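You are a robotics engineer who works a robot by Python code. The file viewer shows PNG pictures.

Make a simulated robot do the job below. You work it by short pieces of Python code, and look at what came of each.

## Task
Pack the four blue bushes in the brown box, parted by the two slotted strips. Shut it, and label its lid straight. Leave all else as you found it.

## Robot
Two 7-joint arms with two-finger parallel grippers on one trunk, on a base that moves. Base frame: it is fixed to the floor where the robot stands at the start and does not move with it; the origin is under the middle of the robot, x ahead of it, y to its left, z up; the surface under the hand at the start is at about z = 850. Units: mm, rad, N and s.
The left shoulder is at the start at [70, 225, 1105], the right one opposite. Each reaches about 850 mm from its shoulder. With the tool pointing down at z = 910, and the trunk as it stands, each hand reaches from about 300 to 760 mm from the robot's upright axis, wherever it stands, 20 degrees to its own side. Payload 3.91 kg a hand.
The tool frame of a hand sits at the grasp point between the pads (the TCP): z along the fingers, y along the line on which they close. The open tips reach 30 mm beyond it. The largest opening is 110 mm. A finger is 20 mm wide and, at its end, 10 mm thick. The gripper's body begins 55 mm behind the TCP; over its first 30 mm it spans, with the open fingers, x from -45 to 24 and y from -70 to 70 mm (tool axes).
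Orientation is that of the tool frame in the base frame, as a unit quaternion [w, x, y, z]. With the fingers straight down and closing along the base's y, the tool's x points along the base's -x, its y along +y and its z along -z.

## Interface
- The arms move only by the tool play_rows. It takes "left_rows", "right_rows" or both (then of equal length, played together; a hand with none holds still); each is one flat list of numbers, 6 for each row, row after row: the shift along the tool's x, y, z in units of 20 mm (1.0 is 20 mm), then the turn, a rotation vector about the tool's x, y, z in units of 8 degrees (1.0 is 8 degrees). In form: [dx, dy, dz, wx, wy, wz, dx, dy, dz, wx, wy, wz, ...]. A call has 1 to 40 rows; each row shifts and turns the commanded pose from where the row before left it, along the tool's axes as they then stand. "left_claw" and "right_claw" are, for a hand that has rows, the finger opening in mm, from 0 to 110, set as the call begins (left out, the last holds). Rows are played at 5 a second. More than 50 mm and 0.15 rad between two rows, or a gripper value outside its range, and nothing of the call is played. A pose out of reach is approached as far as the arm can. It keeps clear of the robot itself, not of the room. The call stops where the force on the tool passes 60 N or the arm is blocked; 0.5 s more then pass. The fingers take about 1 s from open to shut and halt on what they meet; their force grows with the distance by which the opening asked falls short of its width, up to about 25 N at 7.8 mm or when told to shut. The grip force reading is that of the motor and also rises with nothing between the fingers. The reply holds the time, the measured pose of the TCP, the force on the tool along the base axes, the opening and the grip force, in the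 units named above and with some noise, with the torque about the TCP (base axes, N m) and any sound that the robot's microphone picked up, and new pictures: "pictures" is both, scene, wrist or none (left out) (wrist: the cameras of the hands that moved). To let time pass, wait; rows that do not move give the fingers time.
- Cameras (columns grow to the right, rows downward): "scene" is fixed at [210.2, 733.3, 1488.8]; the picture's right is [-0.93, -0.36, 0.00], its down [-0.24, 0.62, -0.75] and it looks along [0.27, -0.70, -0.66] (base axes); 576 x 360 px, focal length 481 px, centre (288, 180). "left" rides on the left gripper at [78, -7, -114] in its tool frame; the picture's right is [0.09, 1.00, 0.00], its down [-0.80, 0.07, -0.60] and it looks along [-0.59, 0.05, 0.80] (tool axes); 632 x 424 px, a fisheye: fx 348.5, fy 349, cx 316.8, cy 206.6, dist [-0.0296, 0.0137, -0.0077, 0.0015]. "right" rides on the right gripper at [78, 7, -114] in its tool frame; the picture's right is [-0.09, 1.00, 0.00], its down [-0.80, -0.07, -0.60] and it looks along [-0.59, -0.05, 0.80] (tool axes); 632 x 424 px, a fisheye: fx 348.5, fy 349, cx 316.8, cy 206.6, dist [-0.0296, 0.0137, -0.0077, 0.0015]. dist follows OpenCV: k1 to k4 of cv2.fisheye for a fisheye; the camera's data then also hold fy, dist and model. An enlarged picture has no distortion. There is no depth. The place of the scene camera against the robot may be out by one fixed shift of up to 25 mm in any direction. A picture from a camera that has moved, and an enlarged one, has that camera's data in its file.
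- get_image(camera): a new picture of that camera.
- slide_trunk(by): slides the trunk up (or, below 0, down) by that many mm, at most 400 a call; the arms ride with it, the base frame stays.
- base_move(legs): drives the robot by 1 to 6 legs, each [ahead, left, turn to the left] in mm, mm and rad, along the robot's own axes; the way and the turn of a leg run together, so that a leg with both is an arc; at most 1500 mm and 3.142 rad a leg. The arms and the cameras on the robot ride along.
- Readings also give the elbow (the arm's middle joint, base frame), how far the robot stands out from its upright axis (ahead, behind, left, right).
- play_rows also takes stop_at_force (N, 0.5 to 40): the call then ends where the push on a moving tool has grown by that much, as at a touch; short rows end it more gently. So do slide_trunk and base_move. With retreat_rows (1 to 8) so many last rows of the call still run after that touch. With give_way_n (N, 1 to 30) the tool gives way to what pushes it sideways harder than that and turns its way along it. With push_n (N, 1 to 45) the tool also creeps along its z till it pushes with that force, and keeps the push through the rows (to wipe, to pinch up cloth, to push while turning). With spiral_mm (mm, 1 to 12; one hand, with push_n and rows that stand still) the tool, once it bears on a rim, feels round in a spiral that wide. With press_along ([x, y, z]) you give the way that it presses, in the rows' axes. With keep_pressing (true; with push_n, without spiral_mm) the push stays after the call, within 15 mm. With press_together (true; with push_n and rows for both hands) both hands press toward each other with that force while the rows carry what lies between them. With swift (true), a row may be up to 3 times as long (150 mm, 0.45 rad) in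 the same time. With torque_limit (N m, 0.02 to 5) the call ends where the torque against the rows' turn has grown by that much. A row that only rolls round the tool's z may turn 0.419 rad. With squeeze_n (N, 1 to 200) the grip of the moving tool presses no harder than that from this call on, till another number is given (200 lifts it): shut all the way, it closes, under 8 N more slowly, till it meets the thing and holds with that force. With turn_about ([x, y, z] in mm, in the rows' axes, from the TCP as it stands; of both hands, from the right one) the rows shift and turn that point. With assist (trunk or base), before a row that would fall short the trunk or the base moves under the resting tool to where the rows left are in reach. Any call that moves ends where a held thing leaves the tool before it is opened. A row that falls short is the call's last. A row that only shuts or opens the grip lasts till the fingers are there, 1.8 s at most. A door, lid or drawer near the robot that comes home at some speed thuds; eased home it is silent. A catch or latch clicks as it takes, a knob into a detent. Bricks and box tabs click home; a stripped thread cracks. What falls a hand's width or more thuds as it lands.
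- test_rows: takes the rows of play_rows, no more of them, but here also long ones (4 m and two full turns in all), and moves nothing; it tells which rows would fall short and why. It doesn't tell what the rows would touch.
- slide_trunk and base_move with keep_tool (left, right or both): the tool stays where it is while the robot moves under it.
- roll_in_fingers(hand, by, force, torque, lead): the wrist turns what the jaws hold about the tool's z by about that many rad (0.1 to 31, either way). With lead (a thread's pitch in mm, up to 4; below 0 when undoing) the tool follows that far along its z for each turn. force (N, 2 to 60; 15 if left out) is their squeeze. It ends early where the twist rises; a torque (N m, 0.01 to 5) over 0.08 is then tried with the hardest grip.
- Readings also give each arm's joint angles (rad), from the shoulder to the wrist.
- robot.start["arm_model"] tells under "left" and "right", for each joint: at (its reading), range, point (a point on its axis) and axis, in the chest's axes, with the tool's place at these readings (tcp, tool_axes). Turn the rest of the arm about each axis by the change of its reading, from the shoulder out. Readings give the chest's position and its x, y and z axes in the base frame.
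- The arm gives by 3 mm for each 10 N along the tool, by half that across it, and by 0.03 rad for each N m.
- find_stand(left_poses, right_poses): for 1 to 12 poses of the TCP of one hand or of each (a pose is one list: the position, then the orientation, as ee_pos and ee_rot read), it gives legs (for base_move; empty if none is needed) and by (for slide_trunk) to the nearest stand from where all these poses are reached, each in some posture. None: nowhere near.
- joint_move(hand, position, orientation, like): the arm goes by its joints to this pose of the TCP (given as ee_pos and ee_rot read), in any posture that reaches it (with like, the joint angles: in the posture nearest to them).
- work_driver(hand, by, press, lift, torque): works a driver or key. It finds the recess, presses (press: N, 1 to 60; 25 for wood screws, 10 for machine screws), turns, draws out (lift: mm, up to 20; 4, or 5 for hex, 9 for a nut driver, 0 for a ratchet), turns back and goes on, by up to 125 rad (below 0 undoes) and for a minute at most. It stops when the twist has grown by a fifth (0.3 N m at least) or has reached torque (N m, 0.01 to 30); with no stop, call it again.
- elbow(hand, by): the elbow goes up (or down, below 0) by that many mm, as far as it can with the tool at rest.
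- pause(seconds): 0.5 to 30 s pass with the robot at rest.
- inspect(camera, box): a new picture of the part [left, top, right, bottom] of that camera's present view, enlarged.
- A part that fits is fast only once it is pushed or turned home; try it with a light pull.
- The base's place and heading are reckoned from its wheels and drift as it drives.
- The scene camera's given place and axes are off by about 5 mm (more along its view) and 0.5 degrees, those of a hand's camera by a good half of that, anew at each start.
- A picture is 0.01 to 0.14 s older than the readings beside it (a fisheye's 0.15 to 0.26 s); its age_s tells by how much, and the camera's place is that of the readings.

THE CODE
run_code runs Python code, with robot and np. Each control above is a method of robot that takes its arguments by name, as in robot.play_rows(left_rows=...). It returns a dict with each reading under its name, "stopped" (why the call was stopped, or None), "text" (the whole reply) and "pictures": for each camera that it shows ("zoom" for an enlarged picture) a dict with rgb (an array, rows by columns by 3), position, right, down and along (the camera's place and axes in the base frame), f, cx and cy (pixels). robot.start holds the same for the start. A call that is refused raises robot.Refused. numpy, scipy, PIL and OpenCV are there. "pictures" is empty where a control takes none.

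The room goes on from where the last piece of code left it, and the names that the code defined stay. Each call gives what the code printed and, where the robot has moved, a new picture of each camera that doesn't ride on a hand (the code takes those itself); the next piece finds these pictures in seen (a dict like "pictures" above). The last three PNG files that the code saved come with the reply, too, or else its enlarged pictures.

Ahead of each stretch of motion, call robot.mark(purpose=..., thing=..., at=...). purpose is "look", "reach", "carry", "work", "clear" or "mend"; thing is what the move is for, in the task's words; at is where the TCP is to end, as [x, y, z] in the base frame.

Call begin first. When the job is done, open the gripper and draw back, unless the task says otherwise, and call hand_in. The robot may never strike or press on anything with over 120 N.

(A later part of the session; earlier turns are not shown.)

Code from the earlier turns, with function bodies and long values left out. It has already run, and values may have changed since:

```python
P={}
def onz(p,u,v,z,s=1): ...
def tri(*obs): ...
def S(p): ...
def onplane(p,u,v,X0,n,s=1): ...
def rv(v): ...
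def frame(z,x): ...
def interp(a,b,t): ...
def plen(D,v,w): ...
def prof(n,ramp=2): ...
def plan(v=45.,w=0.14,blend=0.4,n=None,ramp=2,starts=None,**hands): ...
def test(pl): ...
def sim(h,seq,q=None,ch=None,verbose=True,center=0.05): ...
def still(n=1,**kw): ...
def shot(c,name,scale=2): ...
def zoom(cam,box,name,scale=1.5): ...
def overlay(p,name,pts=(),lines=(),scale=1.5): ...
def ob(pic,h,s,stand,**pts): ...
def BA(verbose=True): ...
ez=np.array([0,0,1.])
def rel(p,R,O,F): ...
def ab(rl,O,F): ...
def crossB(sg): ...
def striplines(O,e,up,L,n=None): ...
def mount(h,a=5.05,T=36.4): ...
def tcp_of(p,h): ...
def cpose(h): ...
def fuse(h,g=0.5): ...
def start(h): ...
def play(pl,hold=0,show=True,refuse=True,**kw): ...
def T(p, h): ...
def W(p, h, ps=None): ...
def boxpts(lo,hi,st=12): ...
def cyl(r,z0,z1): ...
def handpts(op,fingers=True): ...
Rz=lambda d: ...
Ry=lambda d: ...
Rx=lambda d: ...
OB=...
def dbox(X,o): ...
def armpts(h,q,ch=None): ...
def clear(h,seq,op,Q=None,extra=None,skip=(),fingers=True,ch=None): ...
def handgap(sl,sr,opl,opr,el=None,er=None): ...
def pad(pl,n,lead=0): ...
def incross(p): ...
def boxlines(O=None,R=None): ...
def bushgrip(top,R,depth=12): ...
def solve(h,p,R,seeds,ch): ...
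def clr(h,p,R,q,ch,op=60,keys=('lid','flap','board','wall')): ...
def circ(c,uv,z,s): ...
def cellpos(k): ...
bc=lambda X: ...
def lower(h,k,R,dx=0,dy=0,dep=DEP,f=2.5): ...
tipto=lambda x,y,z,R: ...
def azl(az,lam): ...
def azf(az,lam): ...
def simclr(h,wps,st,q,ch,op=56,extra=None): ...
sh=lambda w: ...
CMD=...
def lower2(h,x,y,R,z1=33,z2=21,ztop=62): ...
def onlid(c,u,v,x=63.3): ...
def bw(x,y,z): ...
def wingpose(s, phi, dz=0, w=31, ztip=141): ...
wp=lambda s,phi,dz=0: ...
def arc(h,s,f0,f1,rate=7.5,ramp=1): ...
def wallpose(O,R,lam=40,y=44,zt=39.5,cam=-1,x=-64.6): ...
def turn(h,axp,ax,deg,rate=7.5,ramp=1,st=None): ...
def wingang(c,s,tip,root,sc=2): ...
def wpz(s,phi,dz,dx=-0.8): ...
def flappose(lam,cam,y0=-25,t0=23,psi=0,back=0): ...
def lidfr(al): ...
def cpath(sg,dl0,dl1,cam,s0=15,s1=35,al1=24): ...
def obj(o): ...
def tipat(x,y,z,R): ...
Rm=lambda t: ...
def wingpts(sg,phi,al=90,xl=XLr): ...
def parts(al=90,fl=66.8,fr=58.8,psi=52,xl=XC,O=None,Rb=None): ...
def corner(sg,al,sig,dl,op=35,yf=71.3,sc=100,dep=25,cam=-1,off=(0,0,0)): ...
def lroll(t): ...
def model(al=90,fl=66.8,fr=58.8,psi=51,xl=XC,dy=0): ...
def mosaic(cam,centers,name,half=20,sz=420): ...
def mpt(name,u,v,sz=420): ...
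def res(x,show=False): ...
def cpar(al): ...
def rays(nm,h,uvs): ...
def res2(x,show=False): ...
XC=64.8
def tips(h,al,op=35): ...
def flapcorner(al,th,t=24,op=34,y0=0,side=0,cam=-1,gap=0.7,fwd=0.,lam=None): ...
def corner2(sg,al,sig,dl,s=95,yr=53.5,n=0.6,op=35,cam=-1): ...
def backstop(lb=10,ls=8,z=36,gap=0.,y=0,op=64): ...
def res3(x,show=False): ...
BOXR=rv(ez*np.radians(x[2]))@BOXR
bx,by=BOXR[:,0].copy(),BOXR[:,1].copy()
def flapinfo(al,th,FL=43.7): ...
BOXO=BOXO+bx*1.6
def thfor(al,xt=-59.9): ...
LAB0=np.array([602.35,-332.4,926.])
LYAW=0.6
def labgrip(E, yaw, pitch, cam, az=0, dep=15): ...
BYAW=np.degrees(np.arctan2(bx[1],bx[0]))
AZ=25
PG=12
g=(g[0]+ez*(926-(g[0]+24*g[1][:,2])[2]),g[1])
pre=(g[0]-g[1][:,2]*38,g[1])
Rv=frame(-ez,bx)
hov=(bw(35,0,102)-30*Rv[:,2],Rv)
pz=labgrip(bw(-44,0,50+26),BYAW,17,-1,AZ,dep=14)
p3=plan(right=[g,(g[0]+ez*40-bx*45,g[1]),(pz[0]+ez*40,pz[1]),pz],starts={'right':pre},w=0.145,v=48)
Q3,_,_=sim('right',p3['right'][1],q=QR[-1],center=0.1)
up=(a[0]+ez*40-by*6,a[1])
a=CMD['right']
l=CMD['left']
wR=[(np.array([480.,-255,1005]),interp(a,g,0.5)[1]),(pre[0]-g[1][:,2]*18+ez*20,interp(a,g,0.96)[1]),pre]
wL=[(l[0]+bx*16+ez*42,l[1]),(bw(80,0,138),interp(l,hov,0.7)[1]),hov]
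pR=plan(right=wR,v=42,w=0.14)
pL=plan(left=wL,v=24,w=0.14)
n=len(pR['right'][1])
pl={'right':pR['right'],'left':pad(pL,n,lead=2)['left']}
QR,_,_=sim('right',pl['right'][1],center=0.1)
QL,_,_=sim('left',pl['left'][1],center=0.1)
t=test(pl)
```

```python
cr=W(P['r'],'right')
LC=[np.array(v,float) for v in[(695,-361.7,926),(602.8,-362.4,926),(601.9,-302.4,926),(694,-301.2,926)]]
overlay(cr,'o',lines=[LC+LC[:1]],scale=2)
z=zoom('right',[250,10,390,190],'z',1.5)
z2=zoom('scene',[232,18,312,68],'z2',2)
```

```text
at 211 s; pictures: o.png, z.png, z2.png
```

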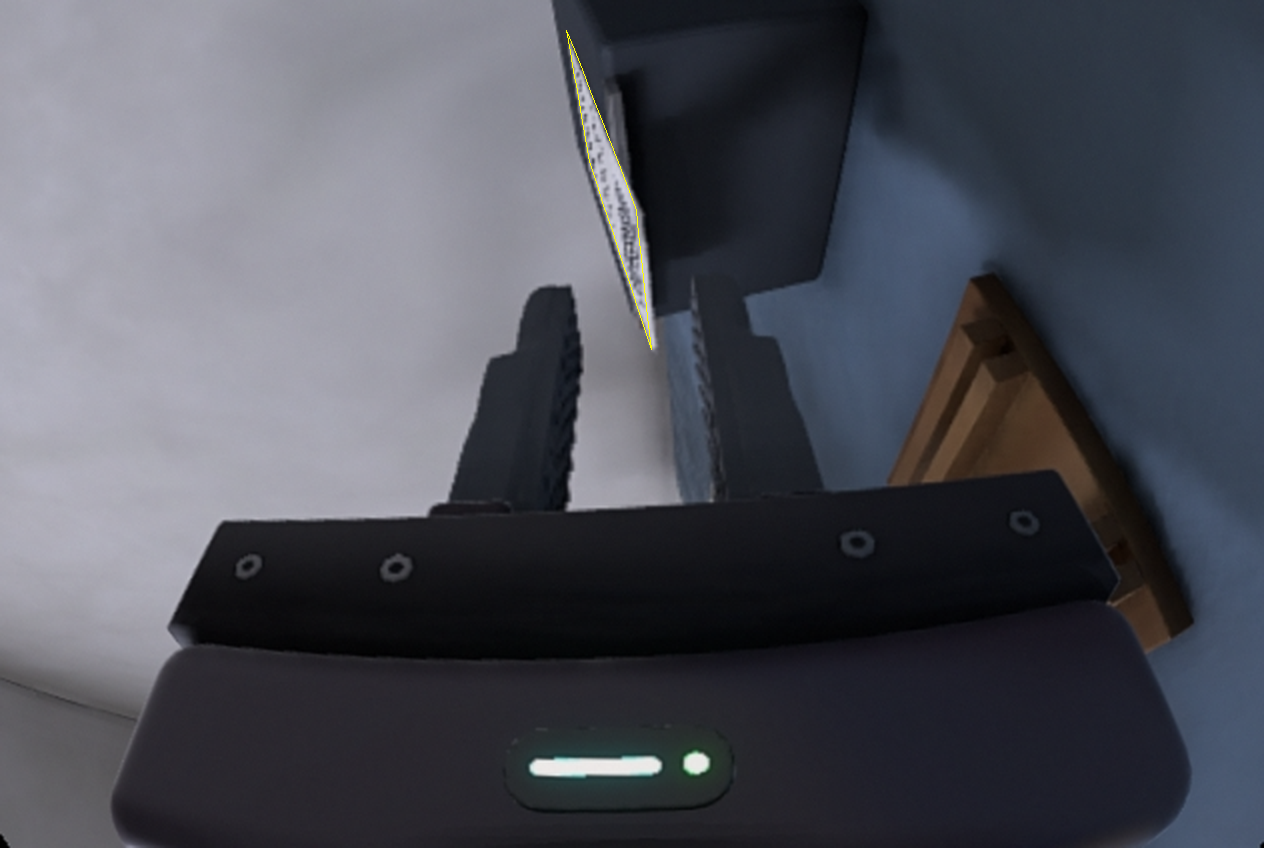

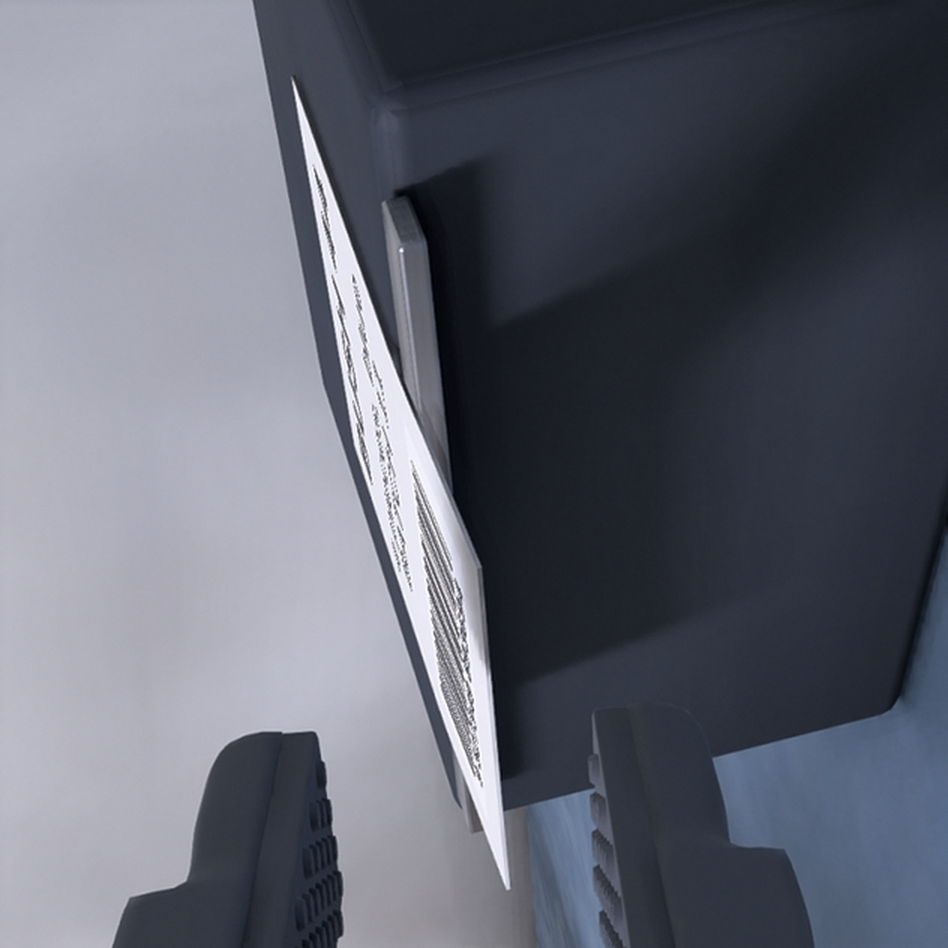

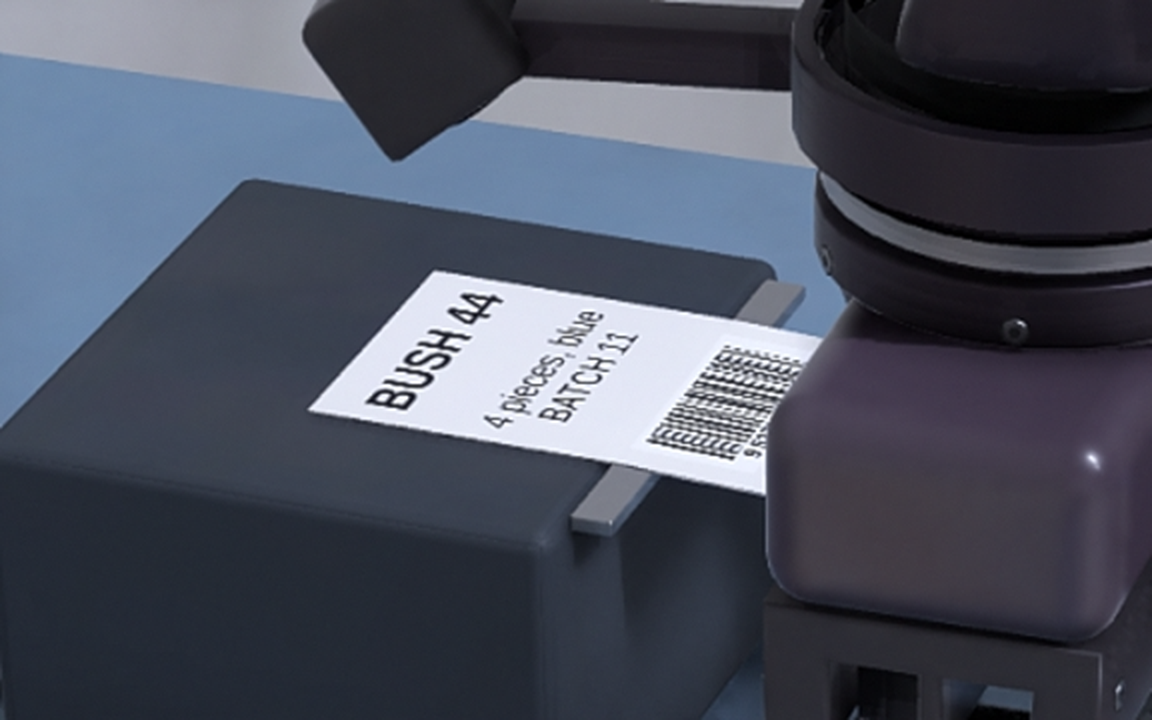

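```python
cz=W(P['z'],'right')
for zz in(924,925,926): print(zz,[np.round(onz(cz,*uv,zz,1.5),1)[:2] for uv in[(292,76),(481,568),(509,890),(402,249),(415,410)]])
g2=(g[0]+ez*2.2,g[1]); print('tip',g2[0]+30*g2[1][:,2])
pl=plan(right=[g2],v=14,ramp=1); clear('right',pl['right'][1],26,skip=('label',))
robot.mark(purpose='reach',thing='label',at=[float(v) for v in g2[0]])
r=play(pl,hold=1)
z=zoom('right',[250,10,390,190],'z',1.3)
```

```text
924 [array([ 714. , -346.9]), array([ 604. , -358.3]), array([ 603.9, -295.4]), array([ 631.6, -376.4]), array([ 636.3, -352. ])]
925 [array([ 704. , -352.9]), array([ 598.9, -363.7]), array([ 598.8, -303.7]), array([ 625.2, -381.1]), array([ 629.7, -357.8])]
926 [array([ 694. , -358.9]), array([ 593.7, -369.2]), array([ 593.6, -312. ]), array([ 618.9, -385.8]), array([ 623.1, -363.5])]
tip [ 616.04 -332.26  927.07]
clear right {'rack': (16.0, 3), 'disp': (16.0, 3), 'table': (33.0, 3)}
t 212.5 stopped None
  right [ 590.9 -345.6  931.5] z [ 0.88  0.43 -0.19] x [ 0.42 -0.9  -0.09] F [0.5, 0.2, 1.0] T [0.01, 0.03, -0.01] open 25.7 0.1 
     q [ 1.1   1.17 -2.09  1.75  0.76 -0.07 -0.22] elb [225.3, -586.2, 1205.2]
  >> right joints allow a turn about the tool's z of: [3.316, -2.793]
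  err right [ 1.32 -0.39 -1.22] [1.09 0.24 1.38] [0.13 0.19 0.01]
at 212 s; pictures: scene, z.png
```

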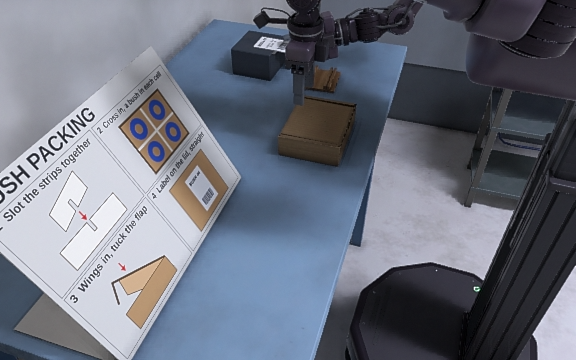

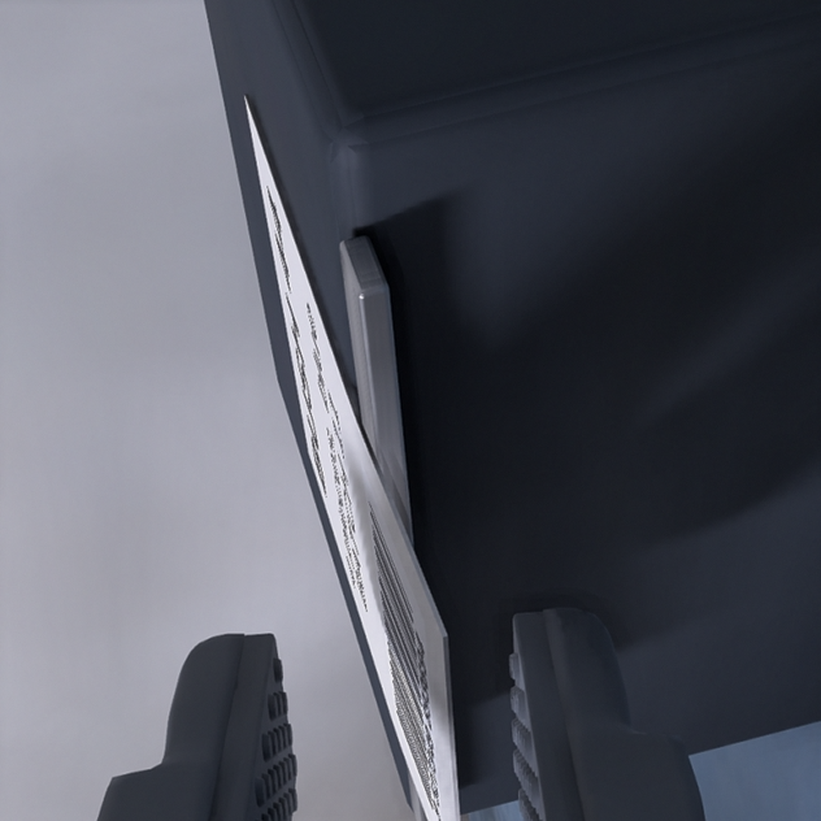

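```python
r=still(1,right_claw=0)
z=zoom('right',[250,10,390,190],'z',1.3)
a=CMD['right']; print(bc(a[0]))
e=(a[0]+np.array([-8,0,32.]),a[1])
robot.mark(purpose='carry',thing='label',at=[float(v) for v in e[0]])
pl=plan(right=[(a[0]+np.array([-1,0,14.]),a[1]),e],v=6,ramp=1)
r=play(pl,hold=2,stop_at_force=12)
shot('right','r',1.5); z2=zoom('scene',[232,12,312,68],'z2',1.5)
```

```text
t 213.2 stopped None
  right [ 590.3 -346.5  933.1] z [ 0.88  0.43 -0.19] x [ 0.42 -0.9  -0.08] F [-1.3, -0.3, 2.0] T [0.07, -0.12, -0.05] open 0.4 25.0 
     q [ 1.1   1.18 -2.09  1.75  0.76 -0.07 -0.23] elb [225.3, -586.2, 1205.2]
  >> right joints allow a turn about the tool's z of: [3.316, -2.793]
[ 133.6  -270.54   81.6 ]
t 215.3 stopped None
  right [ 582.  -345.4  963.9] z [ 0.88  0.43 -0.19] x [ 0.42 -0.9  -0.08] F [0.3, 0.4, -0.1] T [0.0, 0.02, 0.01] open 0.4 25.1 
     q [ 1.15  1.26 -2.07  1.87  0.69 -0.08 -0.26] elb [208.7, -599.5, 1225.3]
  >> right joints allow a turn about the tool's z of: [3.316, -2.793]
  err right [ 0.06 -0.17 -0.85] [0.56 0.27 0.84] [-0.31 -0.03 -0.13]
at 215 s; pictures: scene, z.png, r.png, z2.png
```

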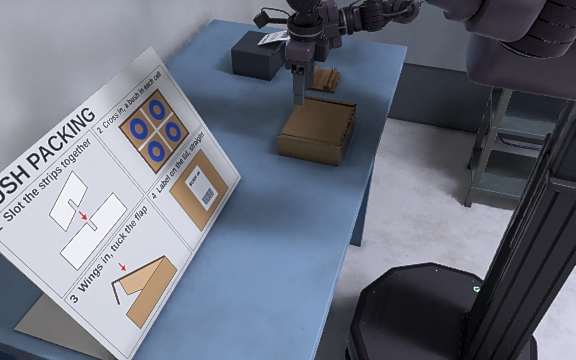

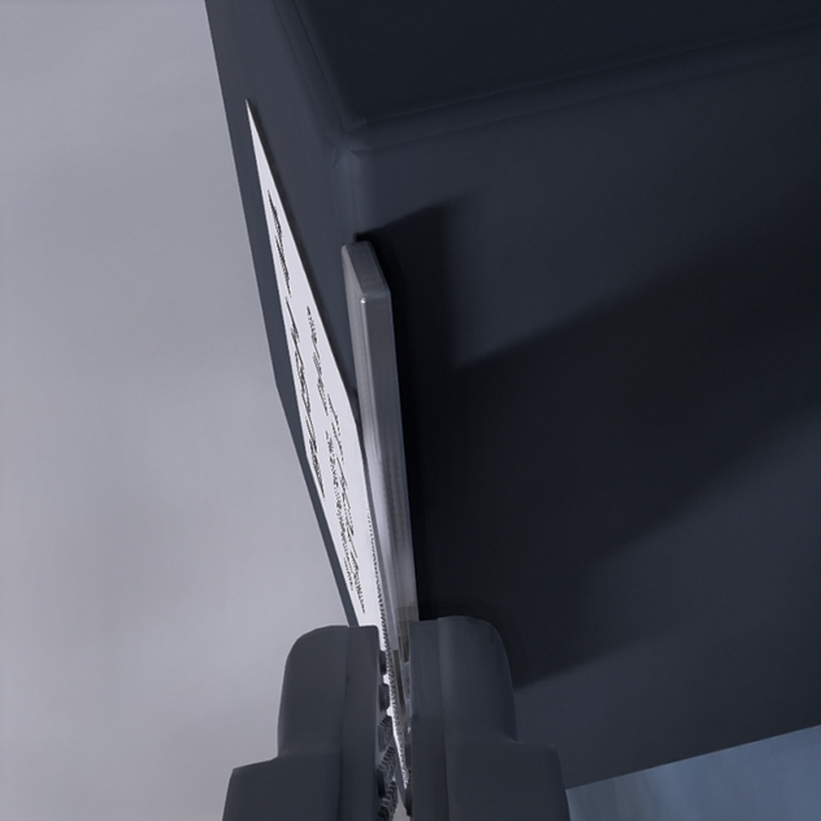

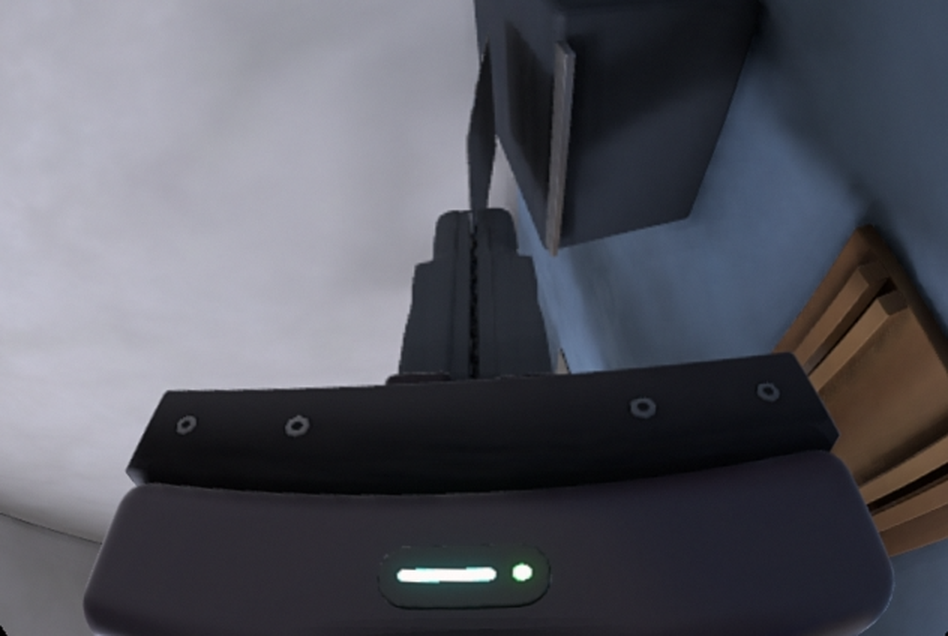

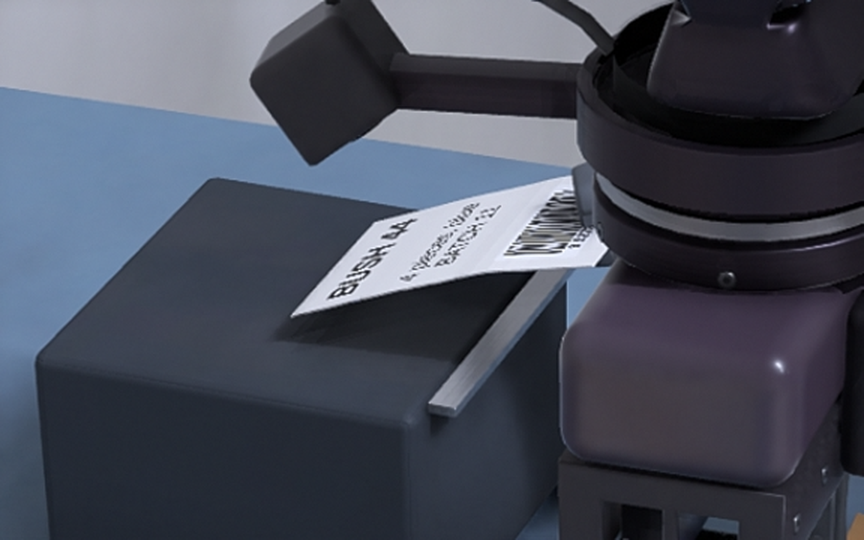

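```python
z=zoom('right',[280,15,380,160],'z',1.5)
```

```text
at 215 s; pictures: z.png
```

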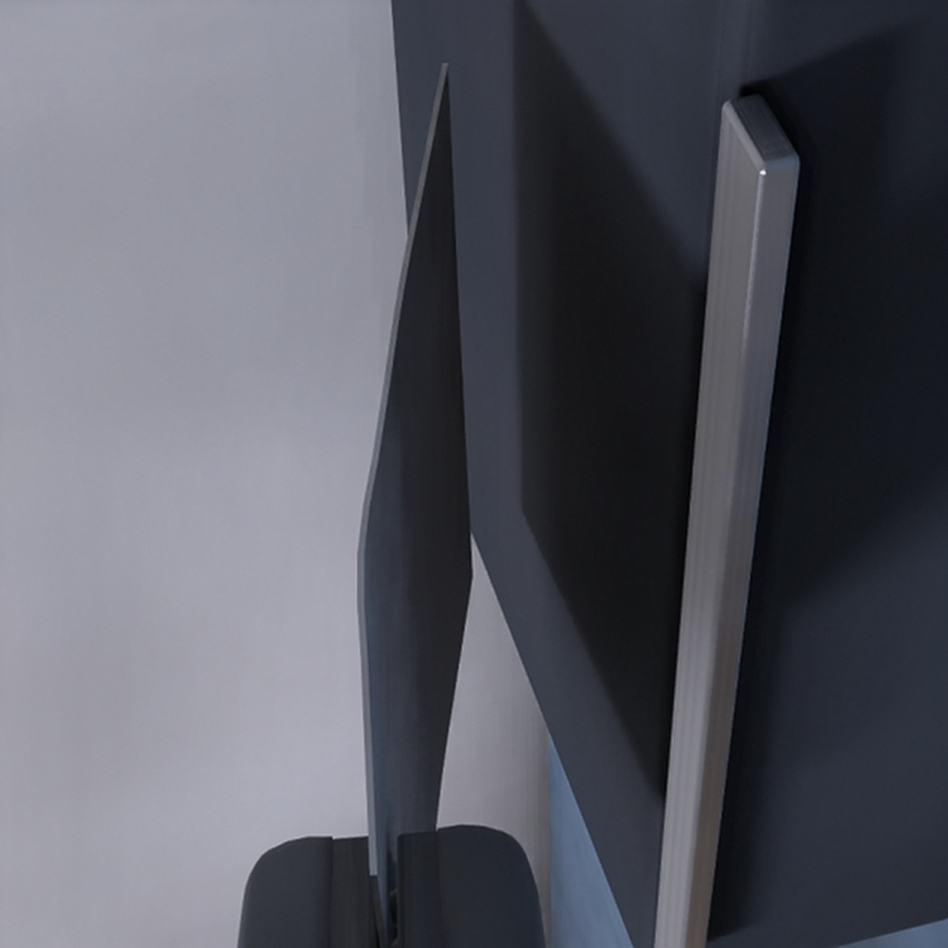

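```python
cz=W(P['z'],'right'); cs=S(P['z2']); p,R=CMD['right']; tipc=p+30*R[:,2]
FRt,e1=tri((cz,446,65,1.5),(cs,374,222,1.5)); FLt,e2=tri((cz,471,575,1.5),(cs,291,316,1.5)); print(FRt,e1,FLt,e2,np.linalg.norm(FRt-FLt))
print('tip',tipc)
yR=FRt[1]; yL=FLt[1]
print('kink right',onplane(cz,360,555,[0,yR,0],[0,1,0],1.5))
print('scene left edge',[np.round(onplane(cs,*uv,[0,yL,0],[0,1,0],1.5),1) for uv in[(291,316),(340,303),(395,290),(440,278),(482,270),(540,268),(597,266)]])
```

```text
[ 680.39 -359.48  933.94] [0.01 0.01] [ 679.64 -299.19  934.05] [0.07 0.07] 60.30453746707169
tip [ 608.49 -332.27  959.06]
kink right [ 624.27 -359.48  955.79]
scene left edge [array([ 679.6, -299.2,  934. ]), array([ 665.2, -299.2,  940.3]), array([ 649.2, -299.2,  946.8]), array([ 636.3, -299.2,  952.5]), array([ 624.4, -299.2,  956.8]), array([ 608.1, -299.2,  960.2]), array([ 592.3, -299.2,  963.5])]
at 215 s; pictures: none, as the robot has not moved
```

```python
mosaic('left',[(178,68),(452,91),(290,238),(316,240),(196,165),(424,172)],'ml',half=18)
```

```text
at 215 s; pictures: ml.png
```

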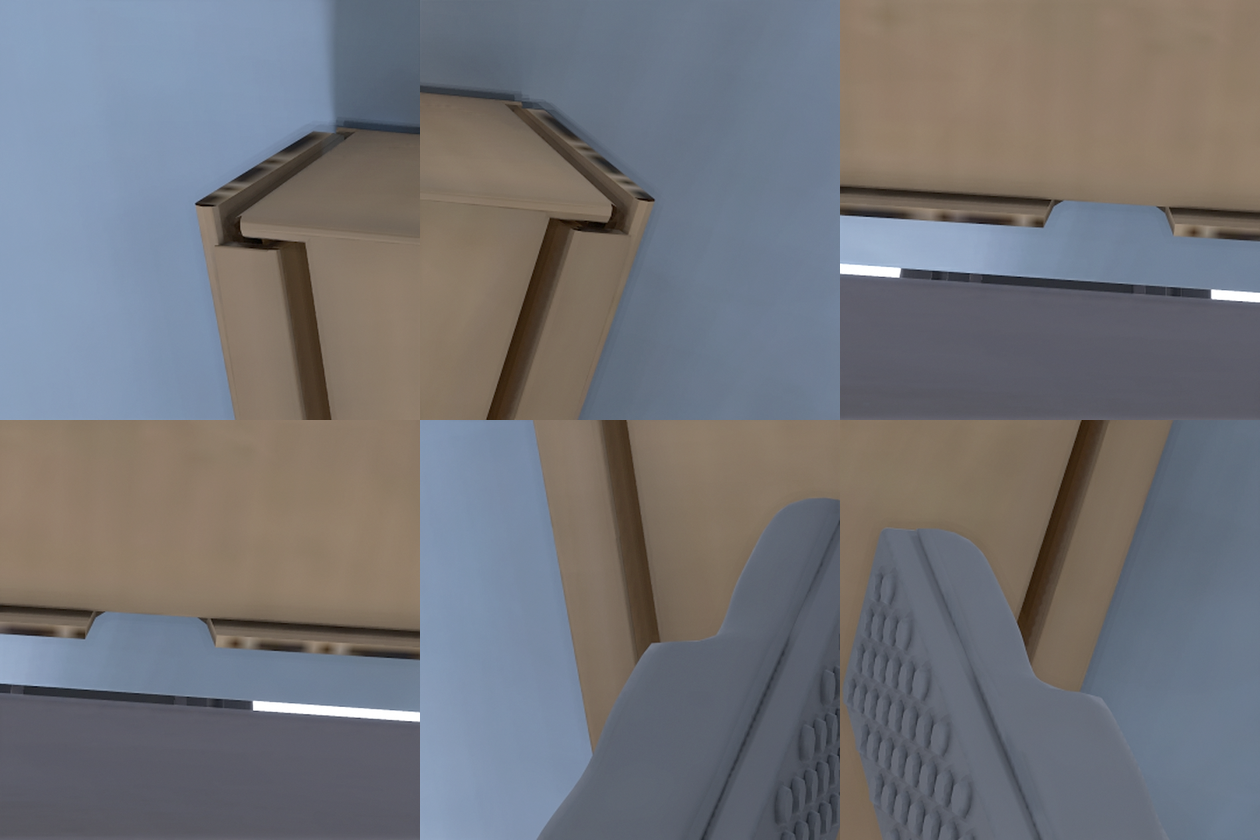

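```python
def mz(nm,h,u,v,z):
    p,uv=mpt(nm,u,v); return onz(W(p,h),*uv,z)
Z=BOXO[2]
pts={'backL':(196,204),'backR':(655,202),'notchL':(1043,227),'notchR':(1173,236),'frontL':(841,218),'frontR':(419,657),'outL1':(533,421),'outL2':(593,750),'outR1':(1172,421),'outR2':(1086,690)}
BX={k:mz('ml','left',*uv,Z+50.3) for k,uv in pts.items()}
for k,X in BX.items(): print(k,np.round(bc(X),1))
for k,uv,zz in(('lidL0',(304,243),51),('lidL1',(659,640),48.8),('lidR0',(549,219),51),('lidR1',(1018,622),48.8),('lidfront',(1110,204),46.5)): print(k,np.round(bc(mz('ml','left',*uv,Z+zz)),1))
```

```text
backL [65.1 87.4 50.3]
backR [ 66.  -82.6  50.3]
notchL [-65.3  12.7  50.3]
notchR [-65.3  -9.2  50.3]
frontL [-66.4  46.4  50.3]
frontR [-64.3 -43.9  50.3]
outL1 [27.6 87.1 50.3]
outL2 [-24.   86.6  50.3]
outR1 [ 38.3 -82.3  50.3]
outR2 [ -3.8 -83.5  50.3]
lidL0 [62.1 75.3 51. ]
lidL1 [-4.9 75.  48.8]
lidR0 [ 63.  -70.2  51. ]
lidR1 [  5.7 -70.9  48.8]
lidfront [-62.5   1.7  46.5]
at 215 s; pictures: none, as the robot has not moved
```

```python
BOXO=BOXO+BOXR@np.array([0.1,2.1,0]); BOXR=rv(ez*np.radians(0.55))@BOXR; bx,by=BOXR[:,0].copy(),BOXR[:,1].copy(); BYAW=np.degrees(np.arctan2(bx[1],bx[0])); print(BOXO,BYAW)
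OB['box']=(BOXO,BOXR)+tuple(OB['box'][2:]); OB.update(parts(-2,86,86,88,xl=XC))
p,R=CMD['right']; Kw=np.array([624.3,-329.4,956.3]); Kt=R.T@(Kw-p)
Lw=rv(ez*np.radians(0.7))@rv(np.array([0,1.,0])*np.radians(12)); Lt=R.T@Lw
def labpose(K,beta,dyaw=0):
    Lr=rv(ez*np.radians(dyaw))@BOXR@rv(np.array([0,1.,0])*np.radians(beta)); Rr=Lr@Lt.T
    return bw(*K)-Rr@Kt,Rr
lidz=lambda x: 51.4-(64.8-x)*0.035
def kink(phi,xf=47,up=0): return (xf-60*np.cos(np.radians(phi)),0,lidz(xf)+60*np.sin(np.radians(phi))+up)
hovR=labpose(kink(22.5,up=14),12)
wR=[(p+np.array([-70,10,18.]),R),labpose(np.array(kink(22.5,up=30))+[-20,-70,0],12),labpose(np.array(kink(22.5,up=26))+[-6,-8,0],12),hovR]
pR=plan(right=wR,v=28,w=0.1,ramp=3); n=len(pR['right'][1])
lay=[labpose(kink(ph),be) for ph,be in zip(np.linspace(22.5,1,8),np.linspace(12,42,8))]
Q,_,_=sim('right',pR['right'][1]+lay,center=0.1)
Lpts=np.array([Kt+Lt@rv(np.array([0,1.,0])*np.radians(10.5))@np.array([s,y,0]) for s in(0,30,60) for y in(-30,0,30)])
clear('right',pR['right'][1],1,Q[:n],extra=Lpts,skip=('label',)); clear('right',lay,1,Q[n:],skip=('label',))
handgap([CMD['left']]*len(Q),pR['right'][1]+lay,64,1,er=Lpts)
test({'right':(CMD['right'],pR['right'][1]+lay)}); print(bc(hovR[0]),bc(lay[-1][0]))
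```

```text
[442.38 -79.94 851.14] 3.5437744839188663
sim right maxerr 0.0 min margin 0.21 [ 0.1   0.79 -1.18  2.3   0.37 -0.84 -0.78] end [ 0.1   0.79 -1.18  2.3   0.37 -0.84 -0.78]
clear right {'lid': (14.0, 15), 'flap': (36.0, 15), 'box': (14.0, 15), 'rack': (49.0, 0), 'disp': (10.0, 0), 'table': (48.0, 15), 'wl': (43.0, 15), 'wr': (30.0, 12)}
clear right {'lid': (3.0, 7), 'flap': (20.0, 5), 'box': (1.0, 7), 'table': (34.0, 0), 'wl': (65.0, 6), 'wr': (47.0, 0)}
hand gap [199 195 190 173 149 124  99  77  56  36  20  22  21  19  22  27  41  46
  50  52  55  56  57  54]
TEST n= 24 every row is in reach
[-50.89 -15.3   96.18] [-45.54 -15.3   80.36]
at 215 s; pictures: scene
```

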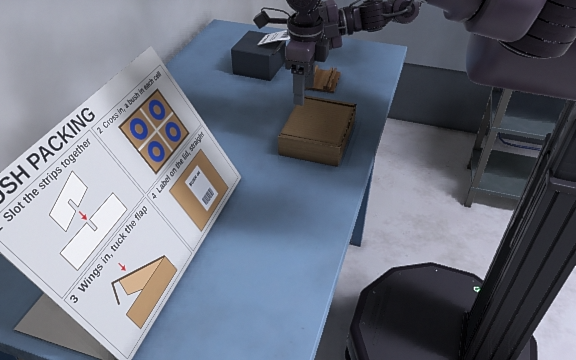

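```python
robot.mark(purpose='carry',thing='label',at=[float(v) for v in hovR[0]])
r=play(pR,hold=4)
shot('left','l',2); z=zoom('right',[280,15,380,160],'z',1.2); z2=zoom('scene',[270,80,360,160],'z2',1.5)
```

```text
t 219.4 stopped None
  right [393.2 -98.7 946.8] z [ 0.86  0.47 -0.19] x [ 0.47 -0.88 -0.09] F [-0.3, 0.2, -0.9] T [-0.03, 0.0, -0.01] open 0.4 25.5 
     q [ 0.47  0.71 -1.91  2.13  1.22 -0.34 -1.17] elb [213.4, -497.6, 1056.2]
  >> right joints allow a turn about the tool's z of: [4.363, -1.92]
  err right [ 0.66 -0.35 -0.53] [0.04 0.05 0.81] [ 0.06 -0.19 -0.1 ]
at 219 s; pictures: scene, l.png, z.png, z2.png
```

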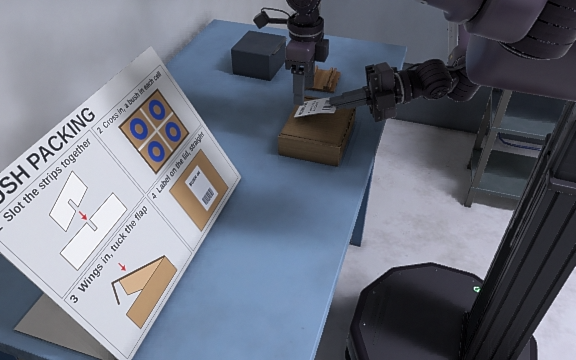

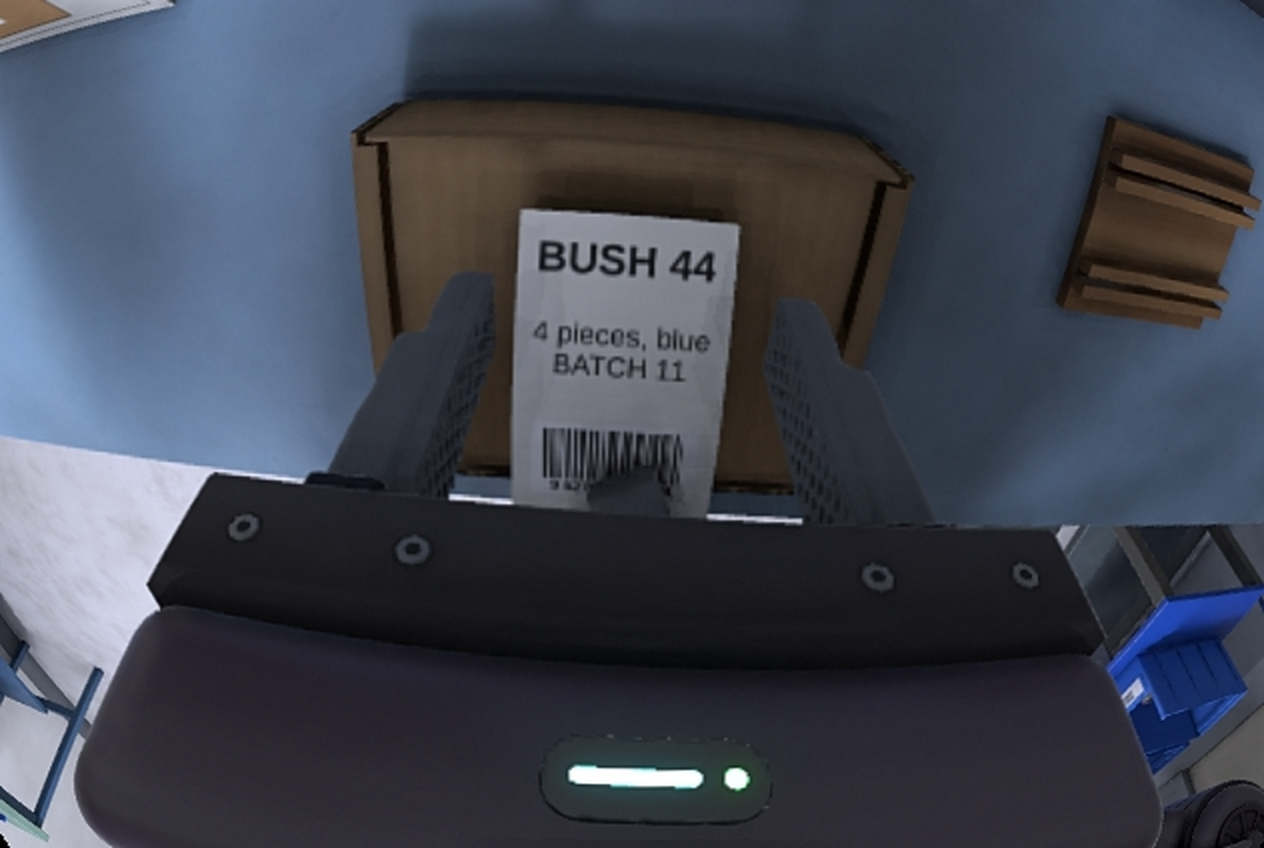

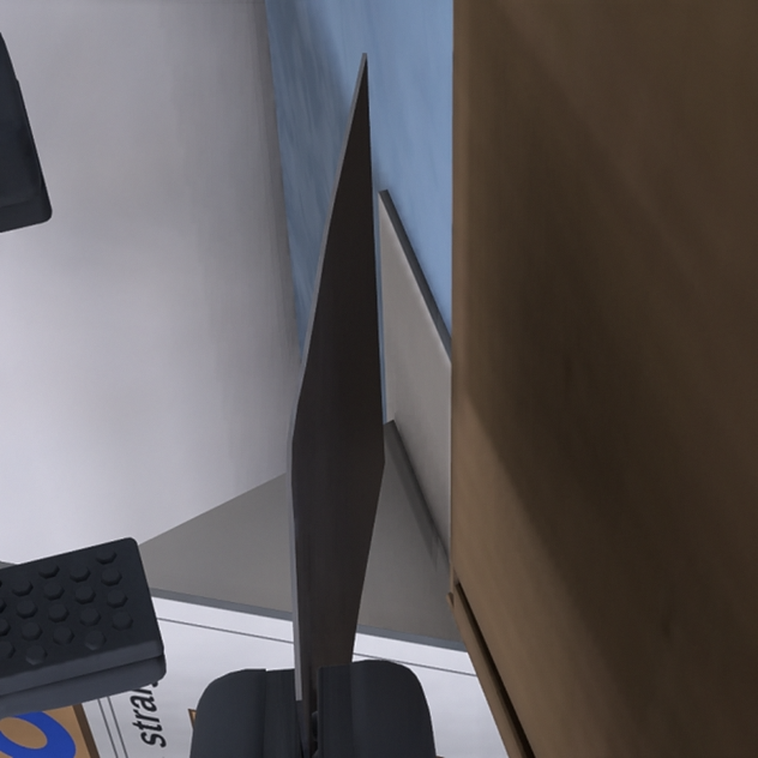

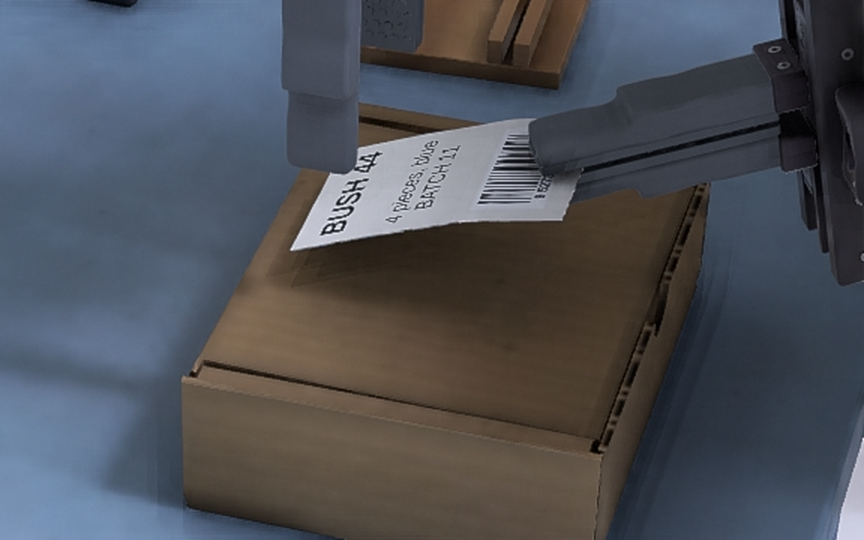

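```python
mosaic('left',[(261,106),(369,113),(256,205),(361,210),(256,243),(356,248)],'ml',half=14)
```

```text
at 219 s; pictures: ml.png
```

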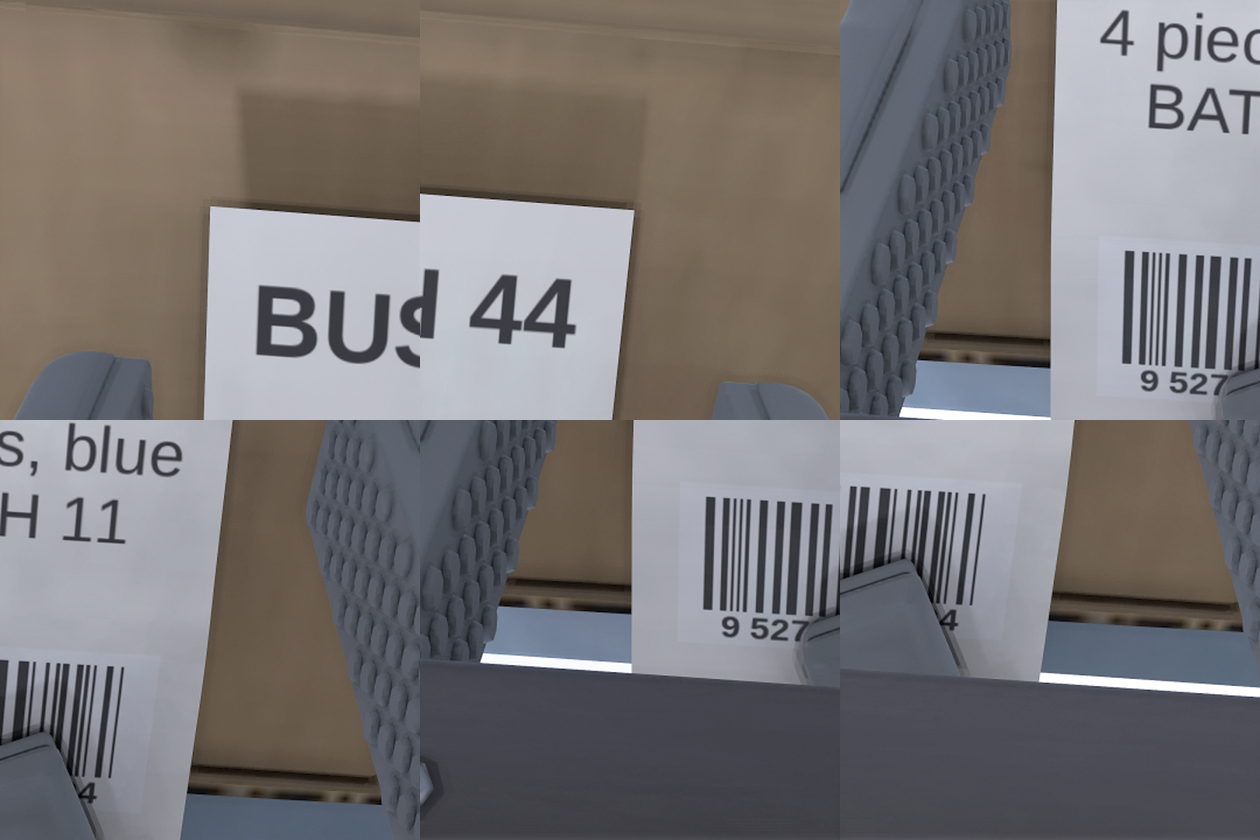

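```python
cz=W(P['z'],'right')
def lm(u,v):
    p,uv=mpt('ml',u,v); return (W(p,'left'),uv[0],uv[1],1)
FLt,e1=tri(lm(210,207),(cz,384,462,1.2)); FRt,e2=tri(lm(634,210),(cz,365,54,1.2)); print(bc(FLt),e1,bc(FRt),e2,np.linalg.norm(FLt-FRt))
zf=0.5*(FLt[2]+FRt[2]); A_=bc(onz(*lm(210,207)[:3],zf)); B_=bc(onz(*lm(634,210)[:3],zf)); print(A_,B_,'far edge yaw',np.degrees(np.arctan2(B_[0]-A_[0],A_[1]-B_[1])))
ph=np.radians(23); n=BOXR@np.array([np.sin(ph),0,np.cos(ph)]); X0=0.5*(FLt+FRt)
EL=[bc(onplane(*lm(*uv)[:3],X0,n)) for uv in[(210,207),(204,418),(1057,2),(1053,170)]]; ER=[bc(onplane(*lm(*uv)[:3],X0,n)) for uv in[(634,210),(613,418),(231,422),(213,590)]]
print(np.round(EL,1),np.round(ER,1))
print('edge yaws',[np.degrees(np.arctan(np.polyfit(np.array(E)[:,0],np.array(E)[:,1],1)[0])) for E in(EL,ER)])
pk,Rk=CMD['right']; print('kink',bc(pk+Rk@Kt))
```

```text
[46.91 29.54 64.73] [0.09 0.09] [ 47.17 -30.84  64.64] [0.25 0.25] 60.37526032784988
[46.95 29.47 64.68] [ 47.32 -31.04  64.68] far edge yaw 0.3425017076646001
[[47.  29.5 64.7]
 [24.4 29.3 74.3]
 [19.  29.3 76.6]
 [-0.3 29.1 84.8]] [[ 47.3 -31.1  64.6]
 [ 24.6 -31.3  74.2]
 [ 20.5 -31.   76. ]
 [  0.9 -31.   84.3]]
edge yaws [np.float64(0.49474302374967255), np.float64(-0.06673348407393959)]
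kink [-8.32 -0.06 87.82]
at 219 s; pictures: none, as the robot has not moved
```

```python
def lp(ph,be,up=0): return labpose(np.array(kink(ph,up=up))+[0,0.8,0],be,dyaw=-0.25)
down=[lp(22.7,12,up=u) for u in(11,7,3.5,0.5)]
lay=[lp(22.7+(0.5-22.7)*k,12+28*k) for k in prof(9,1)[0]]
def press(x,z,lb=0,y=0):
    Rr=rv(by*np.radians(lb))@frame(-ez,bx); return bw(x,y,z)-30*Rr[:,2],Rr
for lb in(0,8,15):
    for x in(18,26): print(lb,x,np.round(press(x,52,lb)[1][:,2],2),end=' '); handgap([press(x,52,lb)],[lay[-1]],28,1)
clear('right',lay,1,skip=('label',)); test({'right':(CMD['right'],down+lay)})
pL=plan(left=[press(22,54)],v=15); sim('left',pL['left'][1],center=0.1); test(pL)
```

```text
0 18 [ 0.  0. -1.] hand gap [24]
0 26 [ 0.  0. -1.] hand gap [32]
8 18 [-0.14 -0.01 -0.99] hand gap [26]
8 26 [-0.14 -0.01 -0.99] hand gap [34]
15 18 [-0.26 -0.02 -0.97] hand gap [27]
15 26 [-0.26 -0.02 -0.97] hand gap [34]
clear right {'lid': (2.0, 8), 'flap': (18.0, 7), 'box': (-1.0, 8), 'table': (36.0, 0), 'wl': (64.0, 8), 'wr': (49.0, 0)}
TEST n= 13 every row is in reach
sim left maxerr 0.0 min margin 0.26 [ 1.81  0.22 -1.95  1.73 -1.21  0.18 -0.03] end [ 1.73  0.21 -2.01  1.73 -1.15  0.09 -0.01]
TEST n= 6 every row is in reach
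at 219 s; pictures: scene
```

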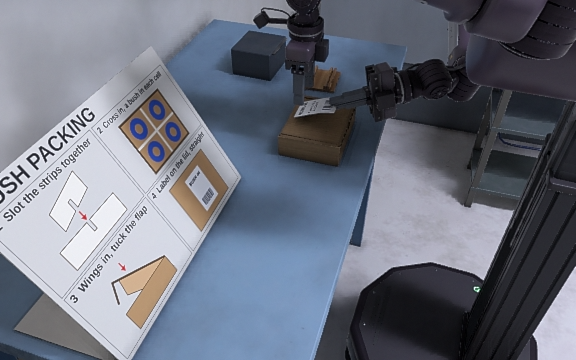

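```python
lay=[lp(22.7+(1.0-22.7)*k,12+29*k) for k in prof(9,1)[0]]
robot.mark(purpose='carry',thing='label',at=[float(v) for v in lay[-1][0]])
r=play({'right':(CMD['right'],down+lay)},hold=2,stop_at_force=5)
shot('left','l',2); z=zoom('right',[260,0,420,170],'z',1.2); z2=zoom('scene',[280,90,350,150],'z2',1.5)
```

```text
t 222.6 stopped None
  right [399.3 -96.6 931. ] z [ 0.66  0.46 -0.59] x [ 0.37 -0.89 -0.28] F [0.9, -0.4, -0.1] T [-0.05, -0.04, 0.04] open 0.4 24.9 
     q [ 0.61  0.84 -1.72  2.29  0.58 -0.89 -0.58] elb [230.8, -527.0, 1099.8]
  >> right joints allow a turn about the tool's z of: [4.538, -3.142]
  err right [2.04 0.51 0.06] [1.48 1.63 1.23] [ 0.14 -0.14 -0.19]
at 223 s; pictures: scene, l.png, z.png, z2.png
```

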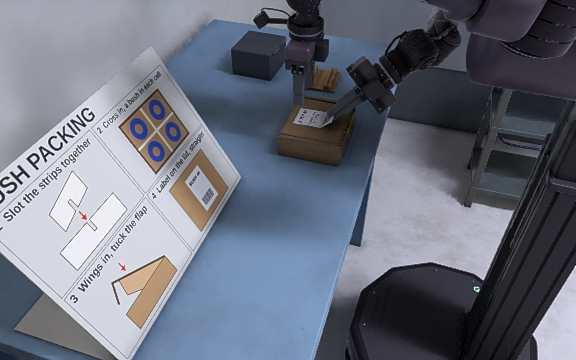

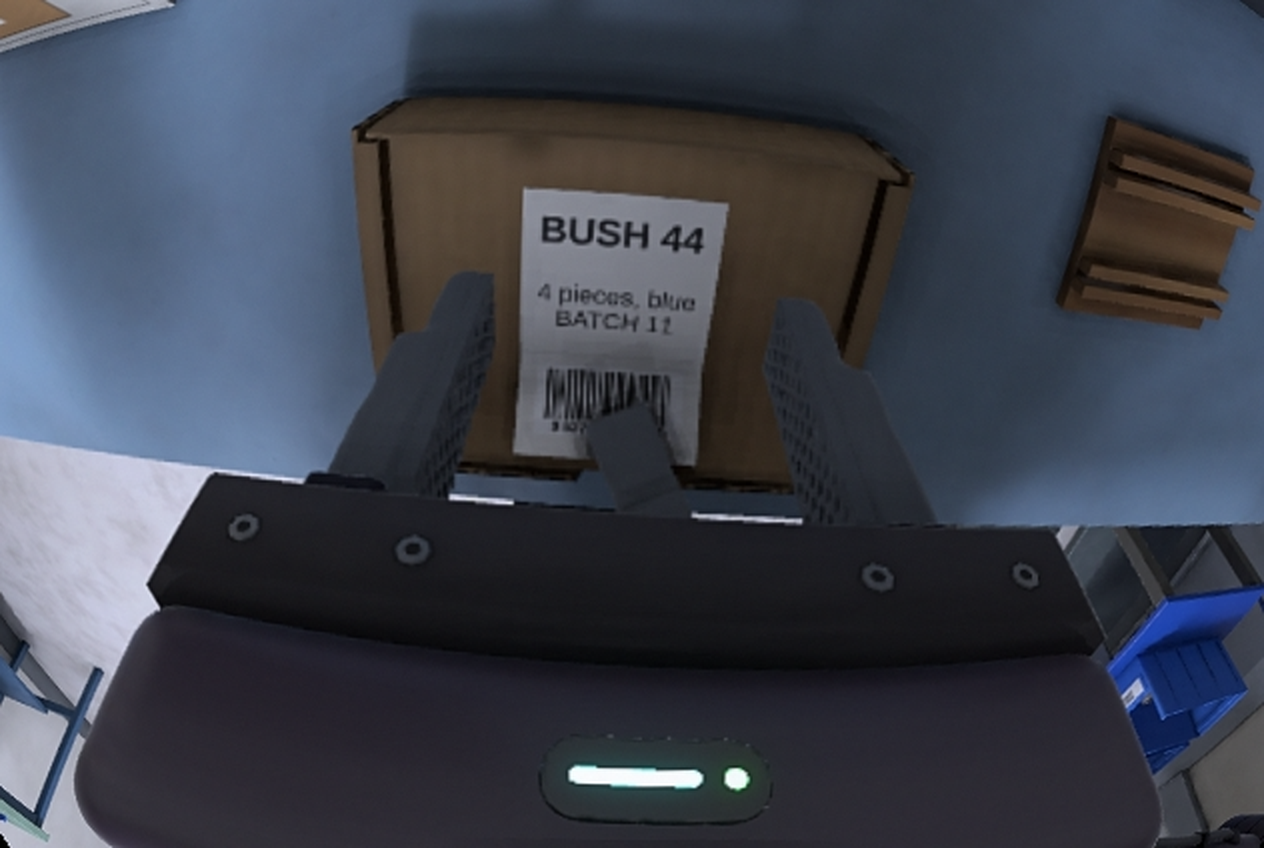

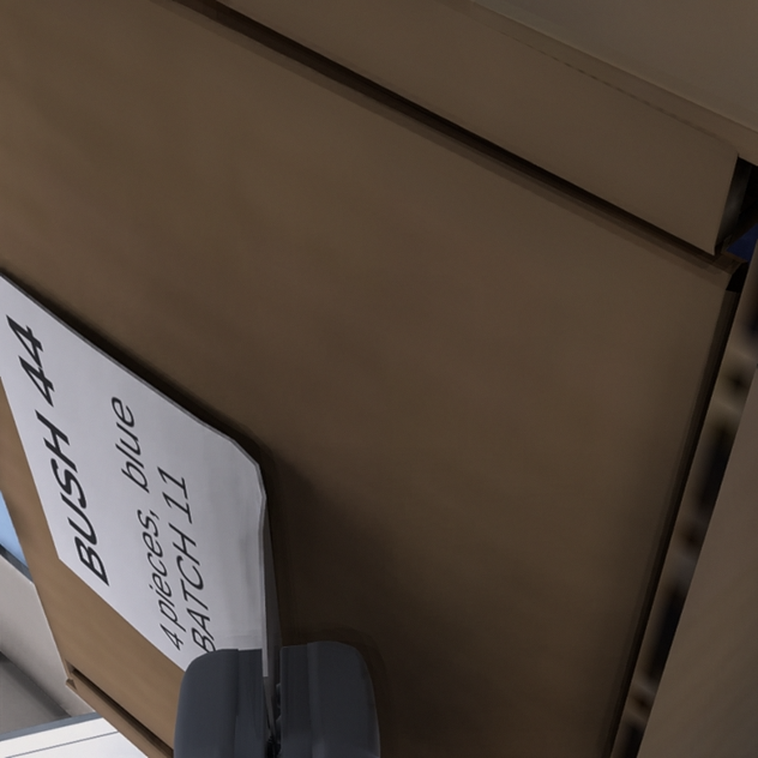

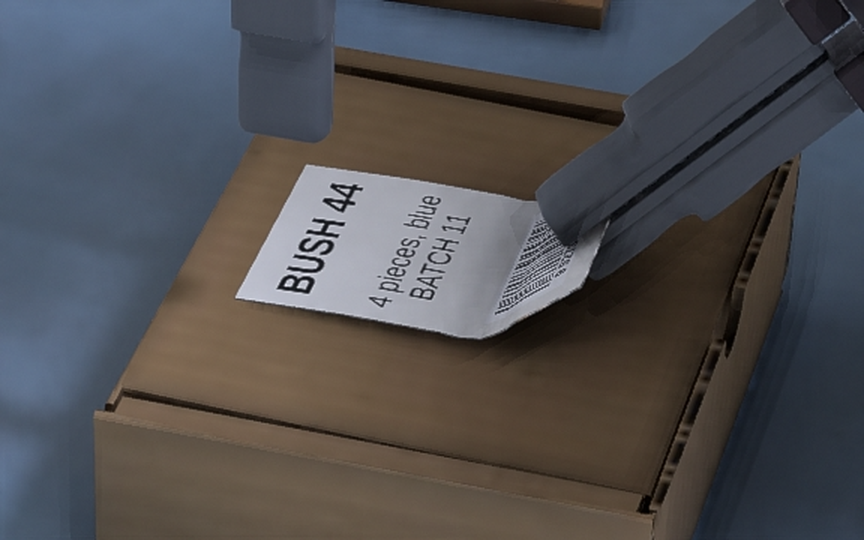

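```python
mosaic('left',[(178,66),(453,89),(262,95),(364,102),(258,228),(348,232)],'ml',half=14)
```

```text
at 223 s; pictures: ml.png
```

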